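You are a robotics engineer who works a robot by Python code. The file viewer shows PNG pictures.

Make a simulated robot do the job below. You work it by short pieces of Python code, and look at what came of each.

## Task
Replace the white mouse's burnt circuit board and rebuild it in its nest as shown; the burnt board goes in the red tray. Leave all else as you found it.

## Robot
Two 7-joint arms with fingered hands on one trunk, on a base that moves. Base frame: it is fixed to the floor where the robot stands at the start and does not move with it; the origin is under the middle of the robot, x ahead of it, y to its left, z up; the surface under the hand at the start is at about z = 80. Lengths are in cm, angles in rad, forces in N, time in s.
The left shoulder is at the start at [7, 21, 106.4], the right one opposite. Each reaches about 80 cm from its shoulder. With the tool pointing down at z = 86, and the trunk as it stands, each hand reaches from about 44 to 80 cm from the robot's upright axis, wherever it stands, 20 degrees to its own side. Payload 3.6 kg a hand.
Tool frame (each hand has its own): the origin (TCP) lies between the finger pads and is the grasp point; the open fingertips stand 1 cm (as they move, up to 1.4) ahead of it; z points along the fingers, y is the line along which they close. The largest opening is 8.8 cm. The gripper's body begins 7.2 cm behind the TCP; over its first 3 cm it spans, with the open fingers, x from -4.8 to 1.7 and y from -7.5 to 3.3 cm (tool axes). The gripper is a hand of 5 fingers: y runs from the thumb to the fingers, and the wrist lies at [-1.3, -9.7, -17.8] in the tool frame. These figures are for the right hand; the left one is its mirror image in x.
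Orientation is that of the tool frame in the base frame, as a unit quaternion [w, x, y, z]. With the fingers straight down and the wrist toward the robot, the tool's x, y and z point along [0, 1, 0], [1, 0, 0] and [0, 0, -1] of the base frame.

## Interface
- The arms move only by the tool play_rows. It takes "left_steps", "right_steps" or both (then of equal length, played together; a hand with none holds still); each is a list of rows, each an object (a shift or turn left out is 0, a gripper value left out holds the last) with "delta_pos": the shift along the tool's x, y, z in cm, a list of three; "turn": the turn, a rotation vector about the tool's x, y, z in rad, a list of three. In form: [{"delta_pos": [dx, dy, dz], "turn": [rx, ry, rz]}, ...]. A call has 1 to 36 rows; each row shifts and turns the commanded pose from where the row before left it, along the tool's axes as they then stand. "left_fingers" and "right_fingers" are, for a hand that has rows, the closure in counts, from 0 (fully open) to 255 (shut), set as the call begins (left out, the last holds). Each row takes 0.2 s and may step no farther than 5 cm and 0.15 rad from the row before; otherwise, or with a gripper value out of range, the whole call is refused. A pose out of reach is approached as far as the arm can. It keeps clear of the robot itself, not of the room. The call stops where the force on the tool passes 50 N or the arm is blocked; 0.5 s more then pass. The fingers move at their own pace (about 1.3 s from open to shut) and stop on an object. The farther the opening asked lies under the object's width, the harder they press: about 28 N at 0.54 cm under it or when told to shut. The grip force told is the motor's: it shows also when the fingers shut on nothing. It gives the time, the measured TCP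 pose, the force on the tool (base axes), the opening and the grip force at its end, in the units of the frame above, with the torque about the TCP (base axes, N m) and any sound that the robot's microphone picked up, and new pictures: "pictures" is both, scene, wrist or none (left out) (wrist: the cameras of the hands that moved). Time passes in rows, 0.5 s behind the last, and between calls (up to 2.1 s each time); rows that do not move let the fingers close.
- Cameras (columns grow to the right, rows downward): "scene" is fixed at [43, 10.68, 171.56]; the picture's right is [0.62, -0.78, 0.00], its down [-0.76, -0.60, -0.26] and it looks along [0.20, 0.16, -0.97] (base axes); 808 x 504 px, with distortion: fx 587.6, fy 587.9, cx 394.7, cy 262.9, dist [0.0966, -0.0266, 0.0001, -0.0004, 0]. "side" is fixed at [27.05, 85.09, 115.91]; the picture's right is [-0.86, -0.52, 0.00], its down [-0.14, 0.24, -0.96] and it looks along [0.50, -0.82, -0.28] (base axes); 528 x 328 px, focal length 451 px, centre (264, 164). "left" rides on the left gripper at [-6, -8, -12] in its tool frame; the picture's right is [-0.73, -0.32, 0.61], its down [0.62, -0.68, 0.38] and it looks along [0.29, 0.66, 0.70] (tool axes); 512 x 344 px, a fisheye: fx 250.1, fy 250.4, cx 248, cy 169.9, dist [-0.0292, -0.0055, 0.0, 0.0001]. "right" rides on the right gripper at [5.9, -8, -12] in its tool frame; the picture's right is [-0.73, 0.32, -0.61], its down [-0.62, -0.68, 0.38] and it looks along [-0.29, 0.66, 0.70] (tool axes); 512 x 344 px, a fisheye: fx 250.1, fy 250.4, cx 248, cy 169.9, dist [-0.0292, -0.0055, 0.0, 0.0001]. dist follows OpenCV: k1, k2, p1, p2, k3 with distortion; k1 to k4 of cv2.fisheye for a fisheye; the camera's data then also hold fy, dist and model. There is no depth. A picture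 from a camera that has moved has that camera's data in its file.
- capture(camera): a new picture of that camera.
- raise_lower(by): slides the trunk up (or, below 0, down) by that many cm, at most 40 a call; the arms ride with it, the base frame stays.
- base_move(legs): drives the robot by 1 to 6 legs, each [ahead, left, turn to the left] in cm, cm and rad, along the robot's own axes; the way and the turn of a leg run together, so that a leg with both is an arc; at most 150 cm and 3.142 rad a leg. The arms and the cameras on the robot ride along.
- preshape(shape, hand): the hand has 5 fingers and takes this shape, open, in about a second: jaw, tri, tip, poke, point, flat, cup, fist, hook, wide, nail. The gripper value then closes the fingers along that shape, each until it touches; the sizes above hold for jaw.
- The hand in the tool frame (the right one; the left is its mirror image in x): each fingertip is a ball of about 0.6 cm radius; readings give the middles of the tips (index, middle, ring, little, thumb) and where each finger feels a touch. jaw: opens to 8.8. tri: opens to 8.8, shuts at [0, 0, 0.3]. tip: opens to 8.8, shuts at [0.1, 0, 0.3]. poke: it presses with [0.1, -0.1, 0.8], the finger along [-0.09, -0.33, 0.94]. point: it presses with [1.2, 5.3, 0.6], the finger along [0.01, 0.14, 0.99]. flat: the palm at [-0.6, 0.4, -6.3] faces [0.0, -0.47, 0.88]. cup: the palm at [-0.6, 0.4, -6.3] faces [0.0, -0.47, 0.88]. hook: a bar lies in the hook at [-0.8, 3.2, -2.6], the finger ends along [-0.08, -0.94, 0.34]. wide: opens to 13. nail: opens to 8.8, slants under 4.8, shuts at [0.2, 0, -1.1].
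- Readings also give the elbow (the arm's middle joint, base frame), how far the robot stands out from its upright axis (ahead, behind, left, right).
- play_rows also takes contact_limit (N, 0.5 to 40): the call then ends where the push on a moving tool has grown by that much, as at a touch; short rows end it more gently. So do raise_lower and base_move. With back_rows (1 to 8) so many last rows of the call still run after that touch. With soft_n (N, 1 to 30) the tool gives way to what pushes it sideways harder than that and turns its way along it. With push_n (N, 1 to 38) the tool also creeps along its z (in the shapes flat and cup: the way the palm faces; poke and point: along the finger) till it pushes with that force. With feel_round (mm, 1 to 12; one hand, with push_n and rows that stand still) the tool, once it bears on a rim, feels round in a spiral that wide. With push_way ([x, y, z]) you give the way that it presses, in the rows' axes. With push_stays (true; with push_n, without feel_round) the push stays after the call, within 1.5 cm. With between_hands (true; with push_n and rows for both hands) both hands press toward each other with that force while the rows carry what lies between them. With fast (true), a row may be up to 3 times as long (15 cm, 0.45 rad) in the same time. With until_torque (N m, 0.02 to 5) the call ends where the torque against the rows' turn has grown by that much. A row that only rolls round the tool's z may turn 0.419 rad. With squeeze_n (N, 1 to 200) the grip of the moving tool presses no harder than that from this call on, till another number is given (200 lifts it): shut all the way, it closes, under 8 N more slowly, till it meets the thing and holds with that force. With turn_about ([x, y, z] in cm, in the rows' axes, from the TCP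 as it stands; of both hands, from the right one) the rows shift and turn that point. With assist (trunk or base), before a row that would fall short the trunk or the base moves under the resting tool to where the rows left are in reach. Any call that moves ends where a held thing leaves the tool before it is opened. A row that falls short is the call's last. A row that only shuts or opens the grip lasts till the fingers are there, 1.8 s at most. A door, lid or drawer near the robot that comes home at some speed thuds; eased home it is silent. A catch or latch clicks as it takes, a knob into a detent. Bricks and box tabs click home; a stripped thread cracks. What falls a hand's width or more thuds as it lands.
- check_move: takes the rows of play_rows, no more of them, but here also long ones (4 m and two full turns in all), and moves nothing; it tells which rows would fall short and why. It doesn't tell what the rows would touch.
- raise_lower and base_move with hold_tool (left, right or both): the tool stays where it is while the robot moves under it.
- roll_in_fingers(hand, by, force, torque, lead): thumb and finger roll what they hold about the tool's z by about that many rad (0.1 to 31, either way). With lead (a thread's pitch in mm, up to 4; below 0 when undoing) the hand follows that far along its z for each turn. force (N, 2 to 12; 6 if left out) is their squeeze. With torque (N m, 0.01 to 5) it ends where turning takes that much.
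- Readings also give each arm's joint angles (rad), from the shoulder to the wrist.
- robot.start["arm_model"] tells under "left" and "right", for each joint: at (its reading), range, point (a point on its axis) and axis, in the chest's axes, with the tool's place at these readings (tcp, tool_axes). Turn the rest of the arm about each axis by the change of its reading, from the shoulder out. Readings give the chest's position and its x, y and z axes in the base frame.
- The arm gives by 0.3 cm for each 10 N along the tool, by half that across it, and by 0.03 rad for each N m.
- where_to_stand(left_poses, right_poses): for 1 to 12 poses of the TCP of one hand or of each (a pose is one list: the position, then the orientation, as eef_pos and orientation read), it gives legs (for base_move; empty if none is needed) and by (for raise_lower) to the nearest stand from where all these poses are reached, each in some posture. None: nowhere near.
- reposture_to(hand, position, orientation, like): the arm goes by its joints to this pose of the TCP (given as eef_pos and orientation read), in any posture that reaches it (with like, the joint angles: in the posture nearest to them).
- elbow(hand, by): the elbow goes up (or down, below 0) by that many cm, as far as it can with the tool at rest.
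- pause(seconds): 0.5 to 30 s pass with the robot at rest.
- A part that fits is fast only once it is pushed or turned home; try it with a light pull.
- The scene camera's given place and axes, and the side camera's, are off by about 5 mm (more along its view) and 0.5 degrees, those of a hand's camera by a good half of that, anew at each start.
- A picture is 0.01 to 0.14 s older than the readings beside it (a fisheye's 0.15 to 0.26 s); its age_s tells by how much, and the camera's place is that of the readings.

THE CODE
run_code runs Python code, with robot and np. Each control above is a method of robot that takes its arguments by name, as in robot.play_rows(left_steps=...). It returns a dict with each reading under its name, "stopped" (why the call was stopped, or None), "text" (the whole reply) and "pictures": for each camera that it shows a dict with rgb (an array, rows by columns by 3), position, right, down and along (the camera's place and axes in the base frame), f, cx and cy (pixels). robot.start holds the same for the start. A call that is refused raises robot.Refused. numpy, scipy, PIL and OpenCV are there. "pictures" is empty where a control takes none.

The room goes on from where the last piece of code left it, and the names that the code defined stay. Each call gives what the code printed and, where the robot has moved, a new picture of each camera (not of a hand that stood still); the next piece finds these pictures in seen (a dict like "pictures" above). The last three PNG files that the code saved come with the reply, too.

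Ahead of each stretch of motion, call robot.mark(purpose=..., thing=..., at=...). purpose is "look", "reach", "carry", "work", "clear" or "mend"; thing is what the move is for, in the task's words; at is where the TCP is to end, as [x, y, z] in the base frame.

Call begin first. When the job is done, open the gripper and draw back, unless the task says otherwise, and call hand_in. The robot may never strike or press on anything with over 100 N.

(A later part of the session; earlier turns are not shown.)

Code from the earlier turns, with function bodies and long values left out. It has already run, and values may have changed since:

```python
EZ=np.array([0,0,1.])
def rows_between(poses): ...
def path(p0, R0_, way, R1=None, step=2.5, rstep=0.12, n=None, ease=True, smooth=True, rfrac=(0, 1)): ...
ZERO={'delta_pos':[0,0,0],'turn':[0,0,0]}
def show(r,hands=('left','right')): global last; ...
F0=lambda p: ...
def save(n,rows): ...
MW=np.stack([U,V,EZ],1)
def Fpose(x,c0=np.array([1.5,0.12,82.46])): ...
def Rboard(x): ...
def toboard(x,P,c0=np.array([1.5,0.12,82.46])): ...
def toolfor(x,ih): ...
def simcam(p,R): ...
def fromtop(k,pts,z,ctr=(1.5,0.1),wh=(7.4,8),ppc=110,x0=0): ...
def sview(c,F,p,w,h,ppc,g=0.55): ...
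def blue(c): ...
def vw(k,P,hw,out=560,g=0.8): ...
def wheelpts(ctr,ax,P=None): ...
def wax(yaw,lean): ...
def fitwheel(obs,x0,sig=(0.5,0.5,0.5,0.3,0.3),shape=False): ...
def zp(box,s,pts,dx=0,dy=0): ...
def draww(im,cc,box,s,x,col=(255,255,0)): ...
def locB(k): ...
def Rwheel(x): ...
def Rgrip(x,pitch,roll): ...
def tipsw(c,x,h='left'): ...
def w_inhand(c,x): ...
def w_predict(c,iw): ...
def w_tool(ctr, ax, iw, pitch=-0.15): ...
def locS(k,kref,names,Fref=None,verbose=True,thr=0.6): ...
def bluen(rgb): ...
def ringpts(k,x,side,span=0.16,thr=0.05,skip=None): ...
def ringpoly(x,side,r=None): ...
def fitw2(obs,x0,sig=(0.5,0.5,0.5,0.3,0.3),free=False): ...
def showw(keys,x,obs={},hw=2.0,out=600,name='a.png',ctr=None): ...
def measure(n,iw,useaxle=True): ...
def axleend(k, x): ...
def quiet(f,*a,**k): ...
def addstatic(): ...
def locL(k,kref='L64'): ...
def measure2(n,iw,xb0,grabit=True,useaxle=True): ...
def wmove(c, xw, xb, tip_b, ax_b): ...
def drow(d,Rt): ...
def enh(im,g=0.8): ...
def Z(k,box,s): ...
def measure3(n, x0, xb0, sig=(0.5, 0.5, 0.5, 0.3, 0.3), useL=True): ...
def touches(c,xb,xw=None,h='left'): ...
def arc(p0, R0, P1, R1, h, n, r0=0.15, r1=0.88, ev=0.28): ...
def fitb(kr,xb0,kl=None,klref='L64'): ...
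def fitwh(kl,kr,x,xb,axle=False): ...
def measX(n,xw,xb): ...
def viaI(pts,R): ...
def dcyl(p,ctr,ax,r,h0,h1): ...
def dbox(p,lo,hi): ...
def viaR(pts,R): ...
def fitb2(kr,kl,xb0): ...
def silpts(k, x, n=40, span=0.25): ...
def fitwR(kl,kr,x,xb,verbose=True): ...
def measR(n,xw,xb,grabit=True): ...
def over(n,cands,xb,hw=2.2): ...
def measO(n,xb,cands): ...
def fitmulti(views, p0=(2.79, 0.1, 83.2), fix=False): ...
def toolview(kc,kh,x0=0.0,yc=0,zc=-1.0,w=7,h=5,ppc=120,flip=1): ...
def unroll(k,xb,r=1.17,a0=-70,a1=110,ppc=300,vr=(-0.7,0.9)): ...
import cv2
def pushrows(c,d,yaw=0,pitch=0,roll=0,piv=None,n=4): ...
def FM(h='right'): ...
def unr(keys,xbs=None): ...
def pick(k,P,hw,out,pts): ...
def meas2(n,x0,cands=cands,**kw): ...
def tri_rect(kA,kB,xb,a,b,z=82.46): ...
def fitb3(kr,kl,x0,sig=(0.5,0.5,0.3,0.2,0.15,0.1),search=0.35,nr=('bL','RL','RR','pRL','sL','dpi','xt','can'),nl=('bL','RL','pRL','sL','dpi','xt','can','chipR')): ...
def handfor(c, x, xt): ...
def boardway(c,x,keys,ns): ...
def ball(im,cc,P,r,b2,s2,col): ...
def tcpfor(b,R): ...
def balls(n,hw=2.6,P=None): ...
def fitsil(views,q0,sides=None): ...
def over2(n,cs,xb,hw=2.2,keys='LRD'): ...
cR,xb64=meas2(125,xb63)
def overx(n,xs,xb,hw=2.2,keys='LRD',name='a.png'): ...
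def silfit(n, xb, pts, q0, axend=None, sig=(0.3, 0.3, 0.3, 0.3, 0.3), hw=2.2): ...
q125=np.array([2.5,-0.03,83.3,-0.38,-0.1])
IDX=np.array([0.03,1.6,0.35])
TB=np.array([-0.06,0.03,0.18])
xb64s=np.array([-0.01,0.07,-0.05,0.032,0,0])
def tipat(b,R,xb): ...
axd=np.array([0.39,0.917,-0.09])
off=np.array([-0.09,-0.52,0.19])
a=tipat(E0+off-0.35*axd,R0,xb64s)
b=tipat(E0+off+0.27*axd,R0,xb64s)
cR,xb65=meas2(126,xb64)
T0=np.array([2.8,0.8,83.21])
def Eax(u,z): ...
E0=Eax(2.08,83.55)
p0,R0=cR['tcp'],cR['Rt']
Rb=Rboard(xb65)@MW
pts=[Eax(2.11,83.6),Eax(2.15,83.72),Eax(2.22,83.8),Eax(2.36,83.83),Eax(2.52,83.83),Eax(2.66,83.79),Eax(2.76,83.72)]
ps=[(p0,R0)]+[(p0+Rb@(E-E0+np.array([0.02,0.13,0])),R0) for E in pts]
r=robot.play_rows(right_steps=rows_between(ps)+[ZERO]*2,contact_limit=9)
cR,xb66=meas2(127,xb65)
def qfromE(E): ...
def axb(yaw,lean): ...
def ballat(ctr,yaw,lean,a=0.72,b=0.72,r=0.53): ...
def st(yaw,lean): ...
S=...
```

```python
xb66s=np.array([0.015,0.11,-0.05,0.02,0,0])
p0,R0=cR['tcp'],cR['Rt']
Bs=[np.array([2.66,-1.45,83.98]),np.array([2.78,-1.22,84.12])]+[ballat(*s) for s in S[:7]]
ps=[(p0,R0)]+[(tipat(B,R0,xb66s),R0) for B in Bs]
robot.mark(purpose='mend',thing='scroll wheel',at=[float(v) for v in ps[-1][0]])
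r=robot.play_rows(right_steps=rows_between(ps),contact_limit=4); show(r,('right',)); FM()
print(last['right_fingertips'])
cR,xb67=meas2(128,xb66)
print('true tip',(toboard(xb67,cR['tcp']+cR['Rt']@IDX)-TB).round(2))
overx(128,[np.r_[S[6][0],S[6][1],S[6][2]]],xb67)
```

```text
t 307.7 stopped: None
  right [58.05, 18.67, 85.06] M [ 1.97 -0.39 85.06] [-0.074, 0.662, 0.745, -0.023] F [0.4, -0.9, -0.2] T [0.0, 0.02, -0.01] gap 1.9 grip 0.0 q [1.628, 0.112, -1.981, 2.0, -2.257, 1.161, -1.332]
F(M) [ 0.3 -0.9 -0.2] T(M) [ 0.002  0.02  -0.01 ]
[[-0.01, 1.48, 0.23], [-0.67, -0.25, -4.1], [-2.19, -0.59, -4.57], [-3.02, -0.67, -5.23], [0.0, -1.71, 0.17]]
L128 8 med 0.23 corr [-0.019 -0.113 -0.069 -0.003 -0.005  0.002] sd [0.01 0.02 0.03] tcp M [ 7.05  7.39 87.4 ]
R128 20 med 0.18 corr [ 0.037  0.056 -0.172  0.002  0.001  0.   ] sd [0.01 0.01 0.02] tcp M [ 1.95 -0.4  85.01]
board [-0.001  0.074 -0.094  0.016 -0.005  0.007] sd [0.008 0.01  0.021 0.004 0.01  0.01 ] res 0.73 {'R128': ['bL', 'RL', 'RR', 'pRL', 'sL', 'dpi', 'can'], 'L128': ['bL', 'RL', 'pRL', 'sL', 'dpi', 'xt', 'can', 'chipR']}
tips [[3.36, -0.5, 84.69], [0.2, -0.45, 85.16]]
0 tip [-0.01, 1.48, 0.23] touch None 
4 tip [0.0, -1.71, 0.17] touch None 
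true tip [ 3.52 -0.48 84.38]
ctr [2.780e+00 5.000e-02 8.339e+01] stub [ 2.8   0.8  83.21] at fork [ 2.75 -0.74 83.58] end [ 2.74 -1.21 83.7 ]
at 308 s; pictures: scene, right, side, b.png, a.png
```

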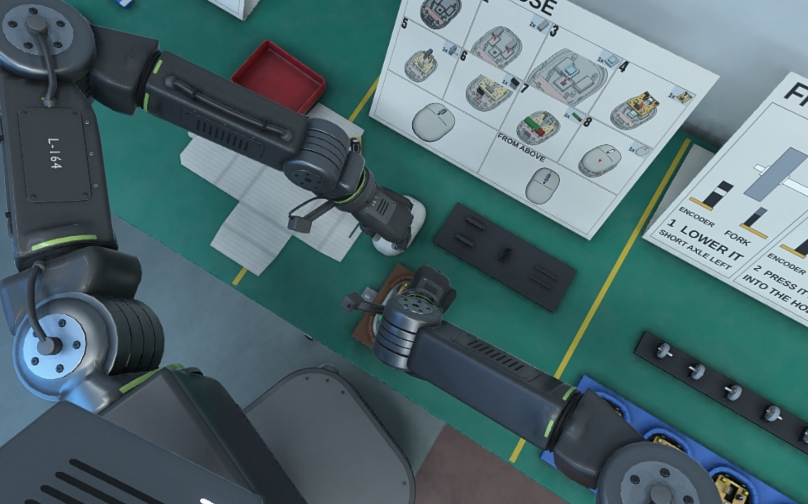

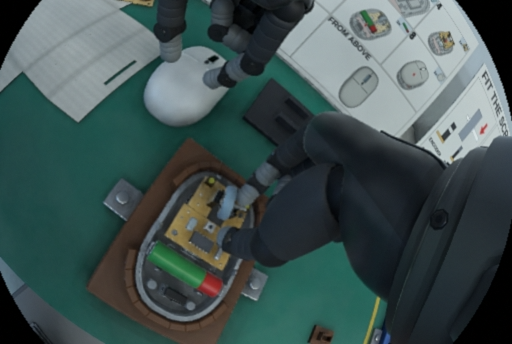

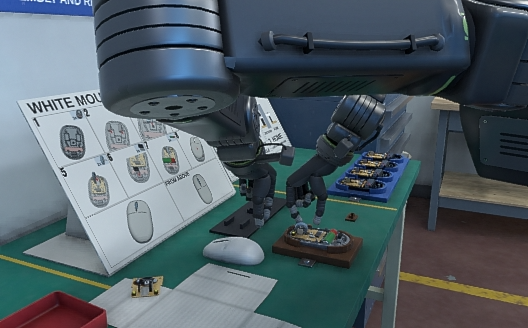

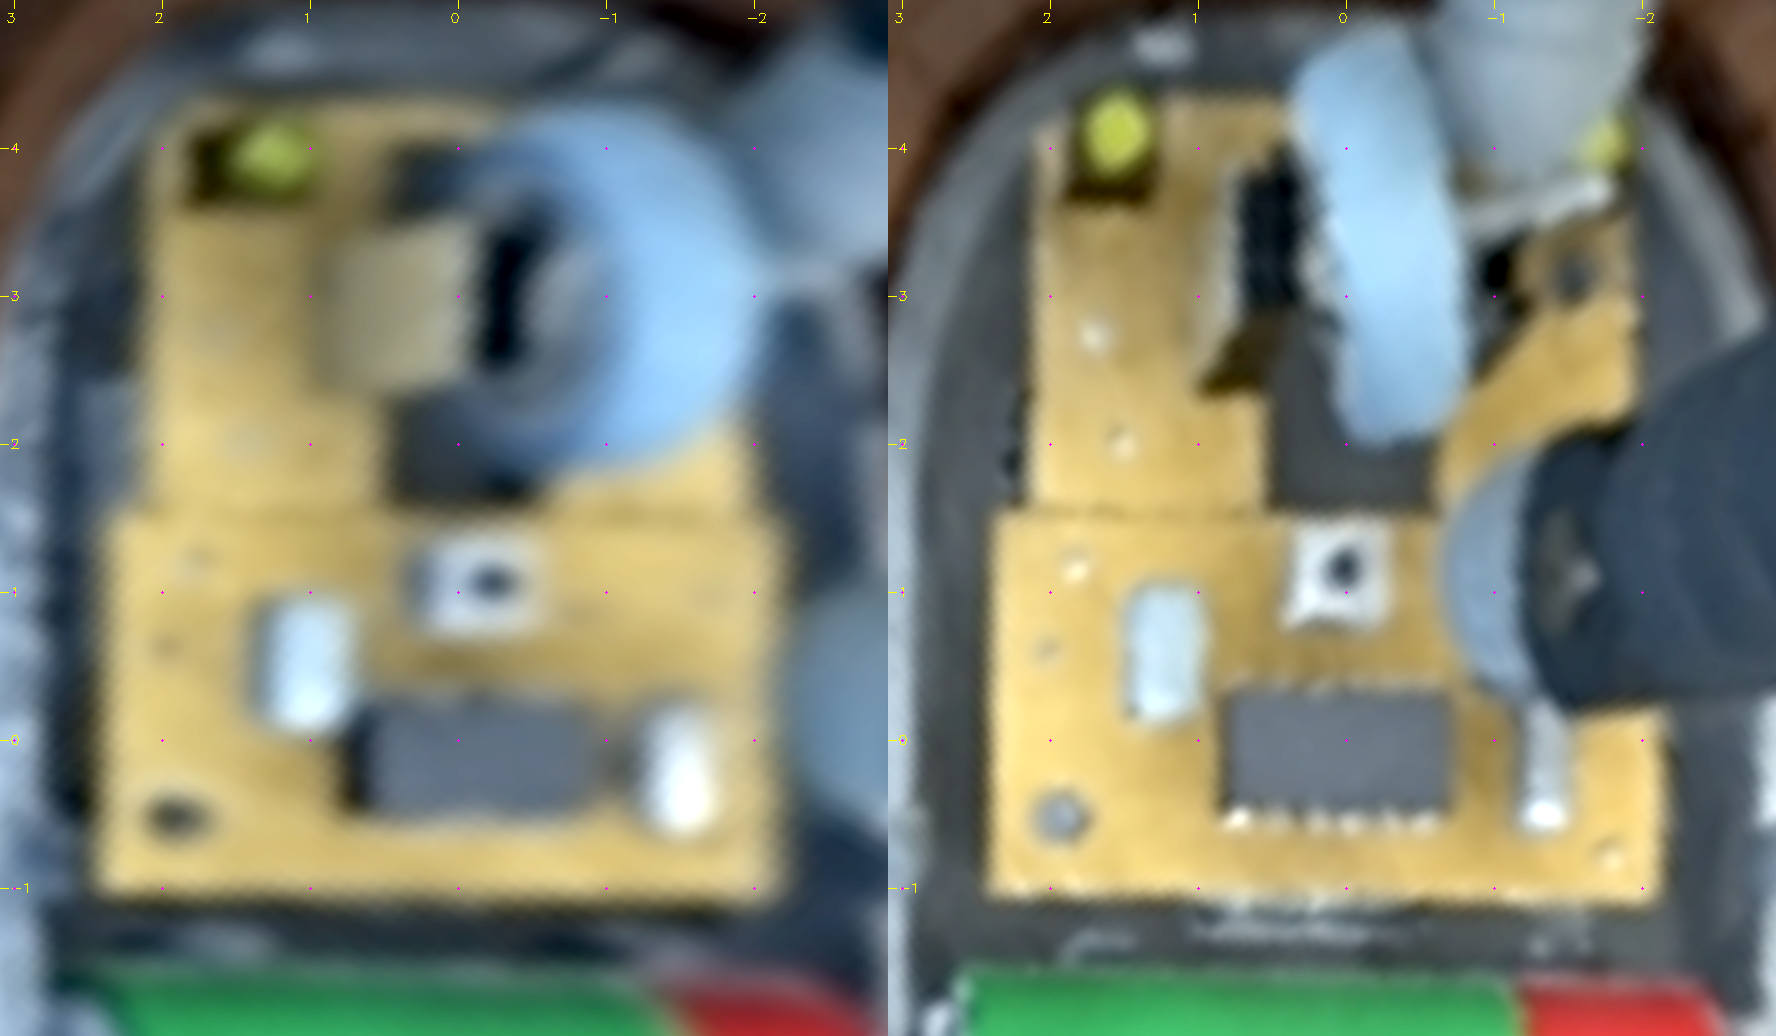

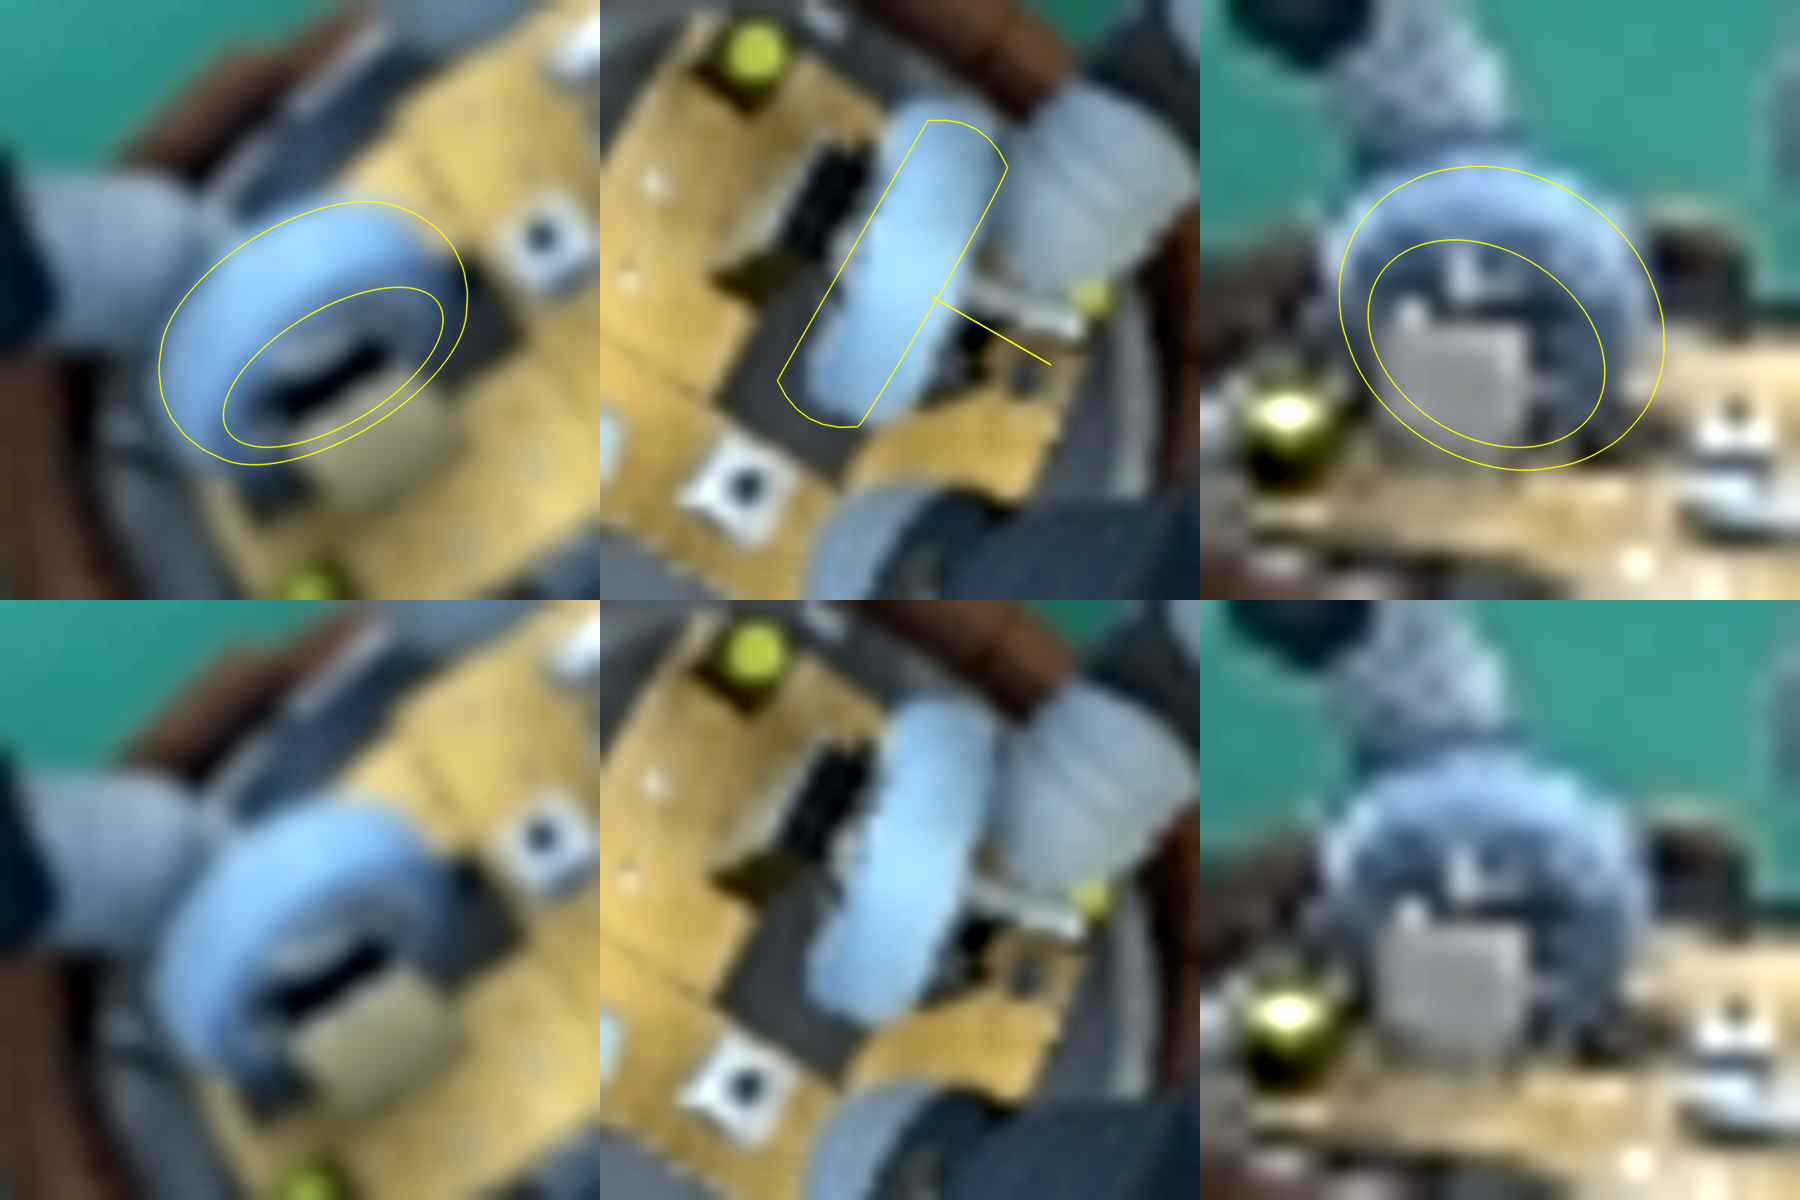

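```python
s=st(0.19,-0.24); overx(128,[np.r_[s[0],s[1],s[2]]],xb67,name='c.png')
xb67s=np.array([0.0,0.085,-0.05,0.018,0,0])
p0,R0=cR['tcp'],cR['Rt']; print((toboard(xb67s,p0+R0@IDX)-TB).round(2))
Bs=[(3.62,-0.66,84.32),(3.74,-0.88,84.22),(3.85,-1.08,84.08),(3.84,-1.15,83.97),(3.7,-1.15,83.94),(3.57,-1.15,83.94),(3.44,-1.15,83.95)]
ps=[(p0,R0)]+[(tipat(B,R0,xb67s),R0) for B in Bs]
robot.mark(purpose='mend',thing='scroll wheel axle',at=[float(v) for v in ps[-1][0]])
r=robot.play_rows(right_steps=rows_between(ps),contact_limit=3); show(r,('right',)); FM()
print(last['right_fingertips'])
cR,xb68=meas2(129,xb67)
print('true tip',(toboard(xb68,cR['tcp']+cR['Rt']@IDX)-TB).round(2))
overx(129,[np.r_[2.79,0.04,83.21,0,0]],xb68)
```

```text
ctr [2.940e+00 7.000e-02 8.339e+01] stub [ 2.8   0.8  83.21] at fork [ 3.09 -0.72 83.59] end [ 3.18 -1.18 83.7 ]
[ 3.54 -0.48 84.33]
t 309.8 stopped: None
  right [57.98, 17.84, 84.69] M [ 1.8  -1.2  84.69] [-0.074, 0.662, 0.745, -0.023] F [0.3, 0.2, -0.8] T [0.02, -0.01, -0.01] gap 1.9 grip 0.2 q [1.625, 0.134, -1.993, 2.014, -2.274, 1.154, -1.332]
F(M) [ 0.3  0.2 -0.8] T(M) [ 0.019 -0.012 -0.01 ]
[[-0.01, 1.48, 0.23], [-0.67, -0.25, -4.1], [-2.19, -0.59, -4.57], [-3.02, -0.67, -5.23], [0.0, -1.71, 0.17]]
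L129 8 med 0.25 corr [-0.015 -0.112 -0.063 -0.003 -0.005  0.002] sd [0.01 0.02 0.03] tcp M [ 7.05  7.39 87.4 ]
R129 18 med 0.18 corr [ 0.113  0.098 -0.169  0.001  0.001 -0.001] sd [0.01 0.01 0.02] tcp M [ 1.86 -1.18 84.65]
board [-0.027  0.1   -0.072  0.019  0.006 -0.001] sd [0.008 0.009 0.021 0.004 0.011 0.01 ] res 0.61 {'R129': ['bL', 'RL', 'pRL', 'sL', 'dpi', 'xt', 'can'], 'L129': ['bL', 'RL', 'pRL', 'sL', 'dpi', 'xt', 'can', 'chipR']}
tips [[3.3, -1.29, 84.3], [0.14, -1.23, 84.79]]
0 tip [-0.01, 1.48, 0.23] touch None 
4 tip [0.0, -1.71, 0.17] touch None 
true tip [ 3.46 -1.27 83.99]
ctr [2.790e+00 4.000e-02 8.321e+01] stub [ 2.79  0.81 83.21] at fork [ 2.79 -0.78 83.21] end [ 2.79 -1.26 83.22]
at 310 s; pictures: scene, right, side, c.png, b.png, a.png
```

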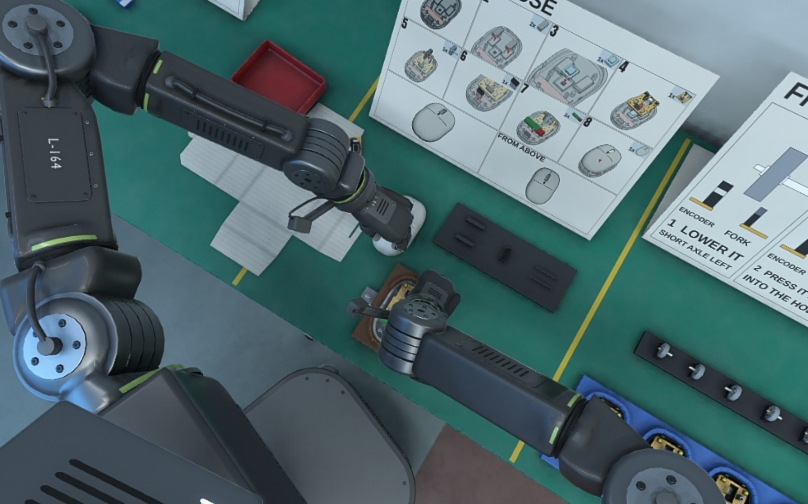

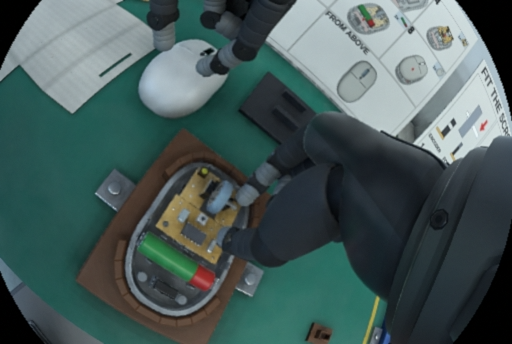

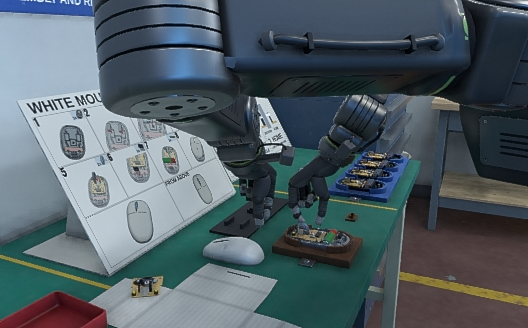

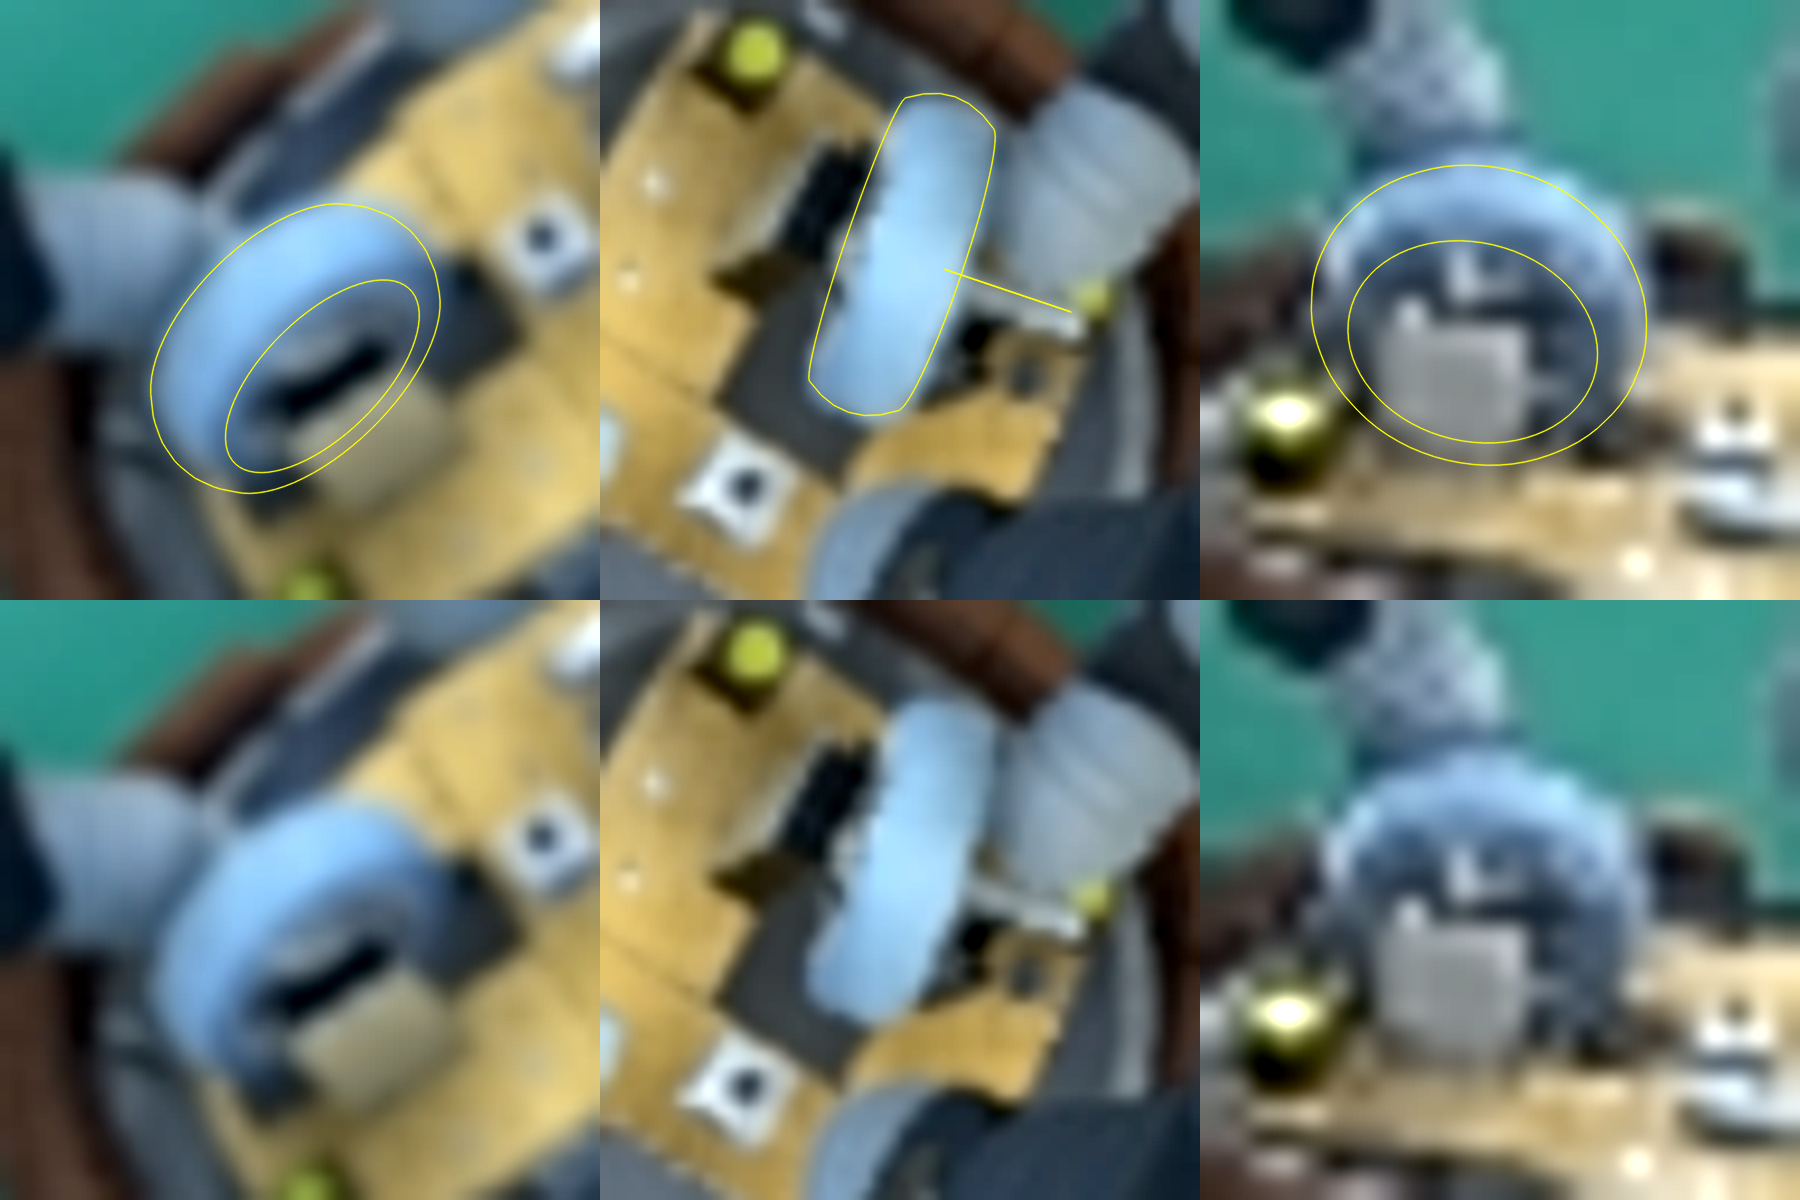

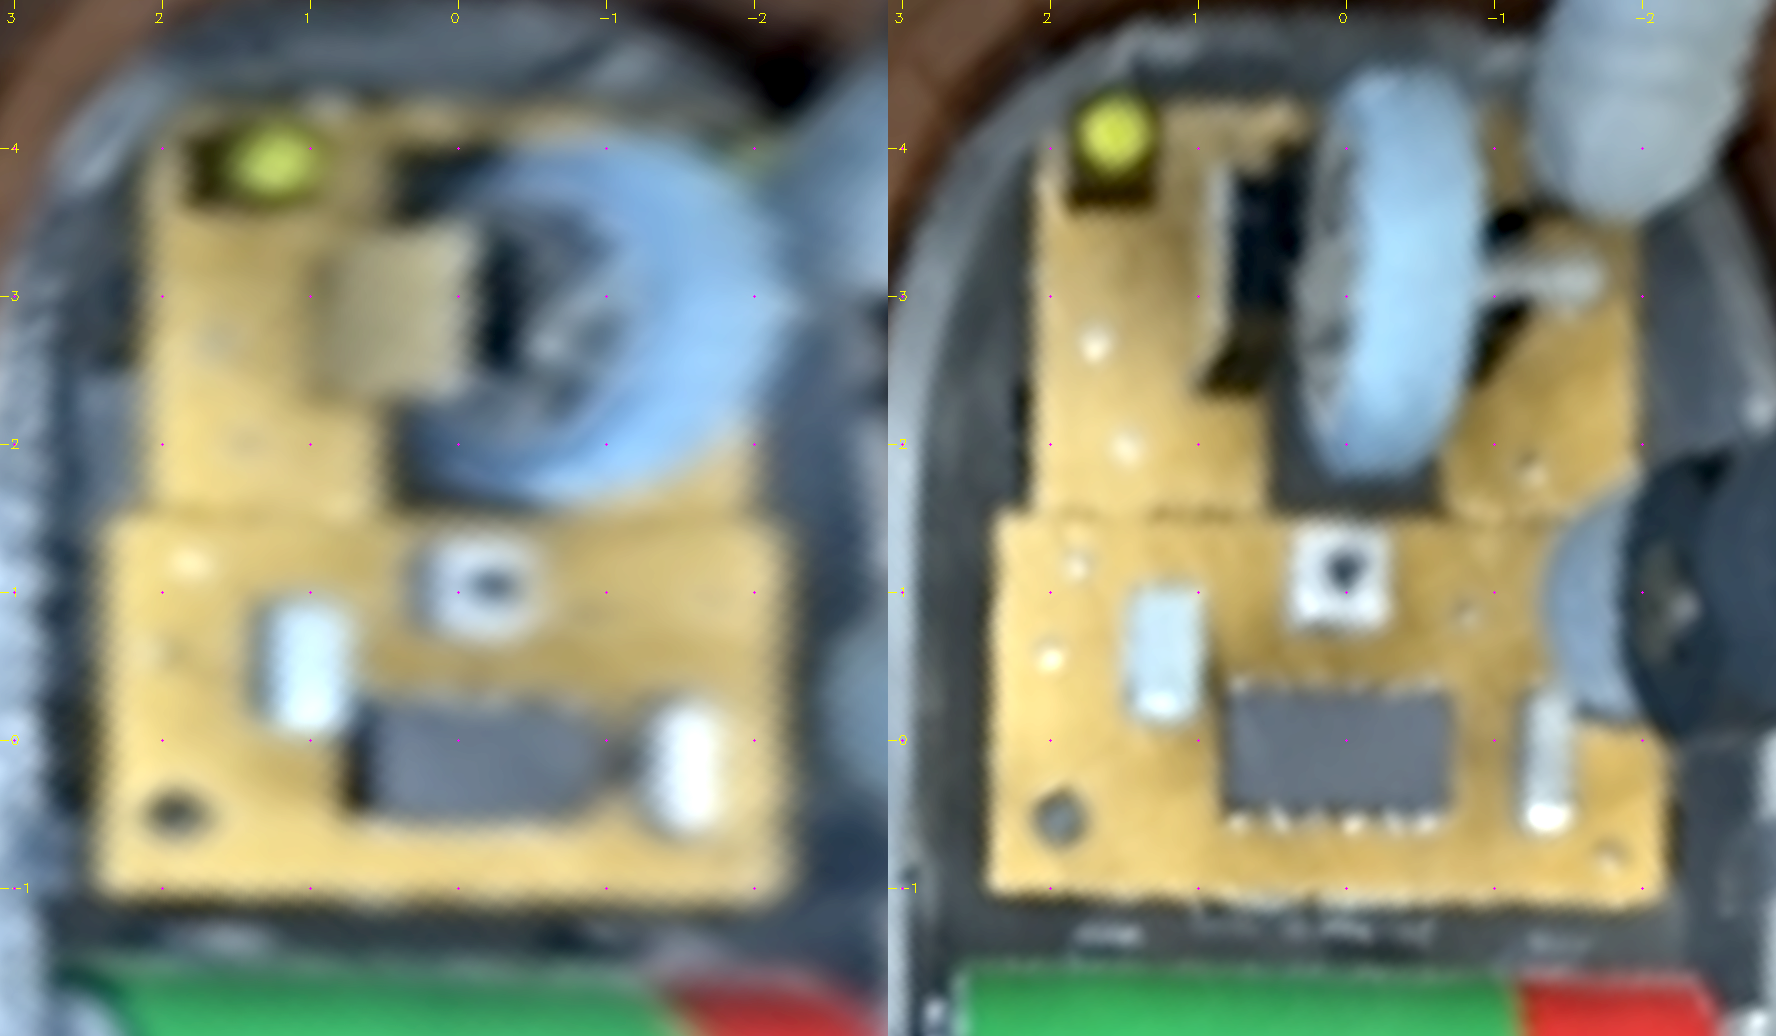

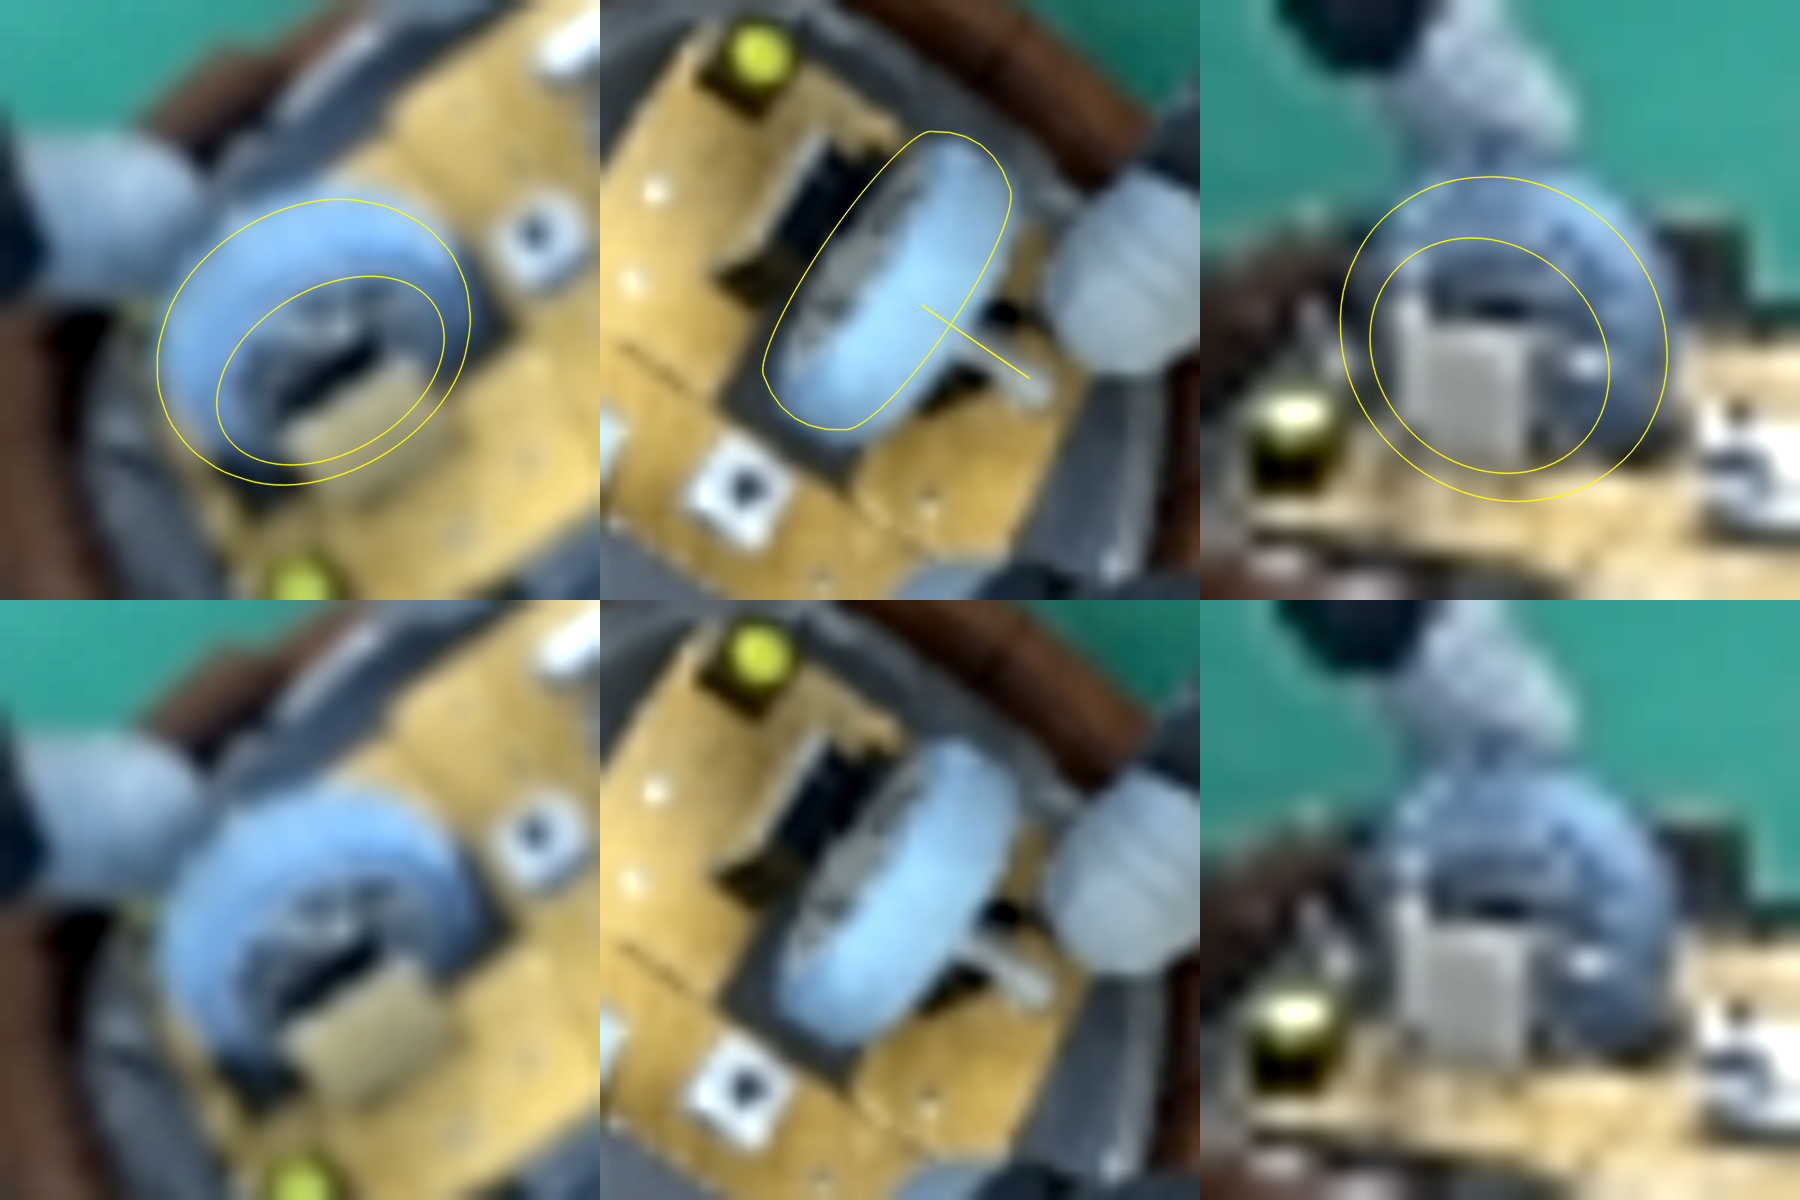

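```python
def tiles(keys,F,hw=2.6,out=300):
    ims=[]
    for k in keys:
        try:
            cc,b2,s2,im=vw(k,F((2.8,-0.2,83.2)),hw,out,0.8); im=np.ascontiguousarray(enh(im,0.9)); cv2.putText(im,k,(5,20),0,0.7,(255,255,0),2); ims.append(im)
        except Exception as e: ims.append(np.zeros((out,out,3),np.uint8))
    return [ims[i:i+6] for i in range(0,len(ims),6)]
save('a.png',tiles(['L%d'%i for i in range(10,36)]+['R10','R11','R12','R13'],F0))
save('b.png',tiles(['L%d'%i for i in range(62,86)],F0))
```

```text
at 310 s; pictures: a.png, b.png
```

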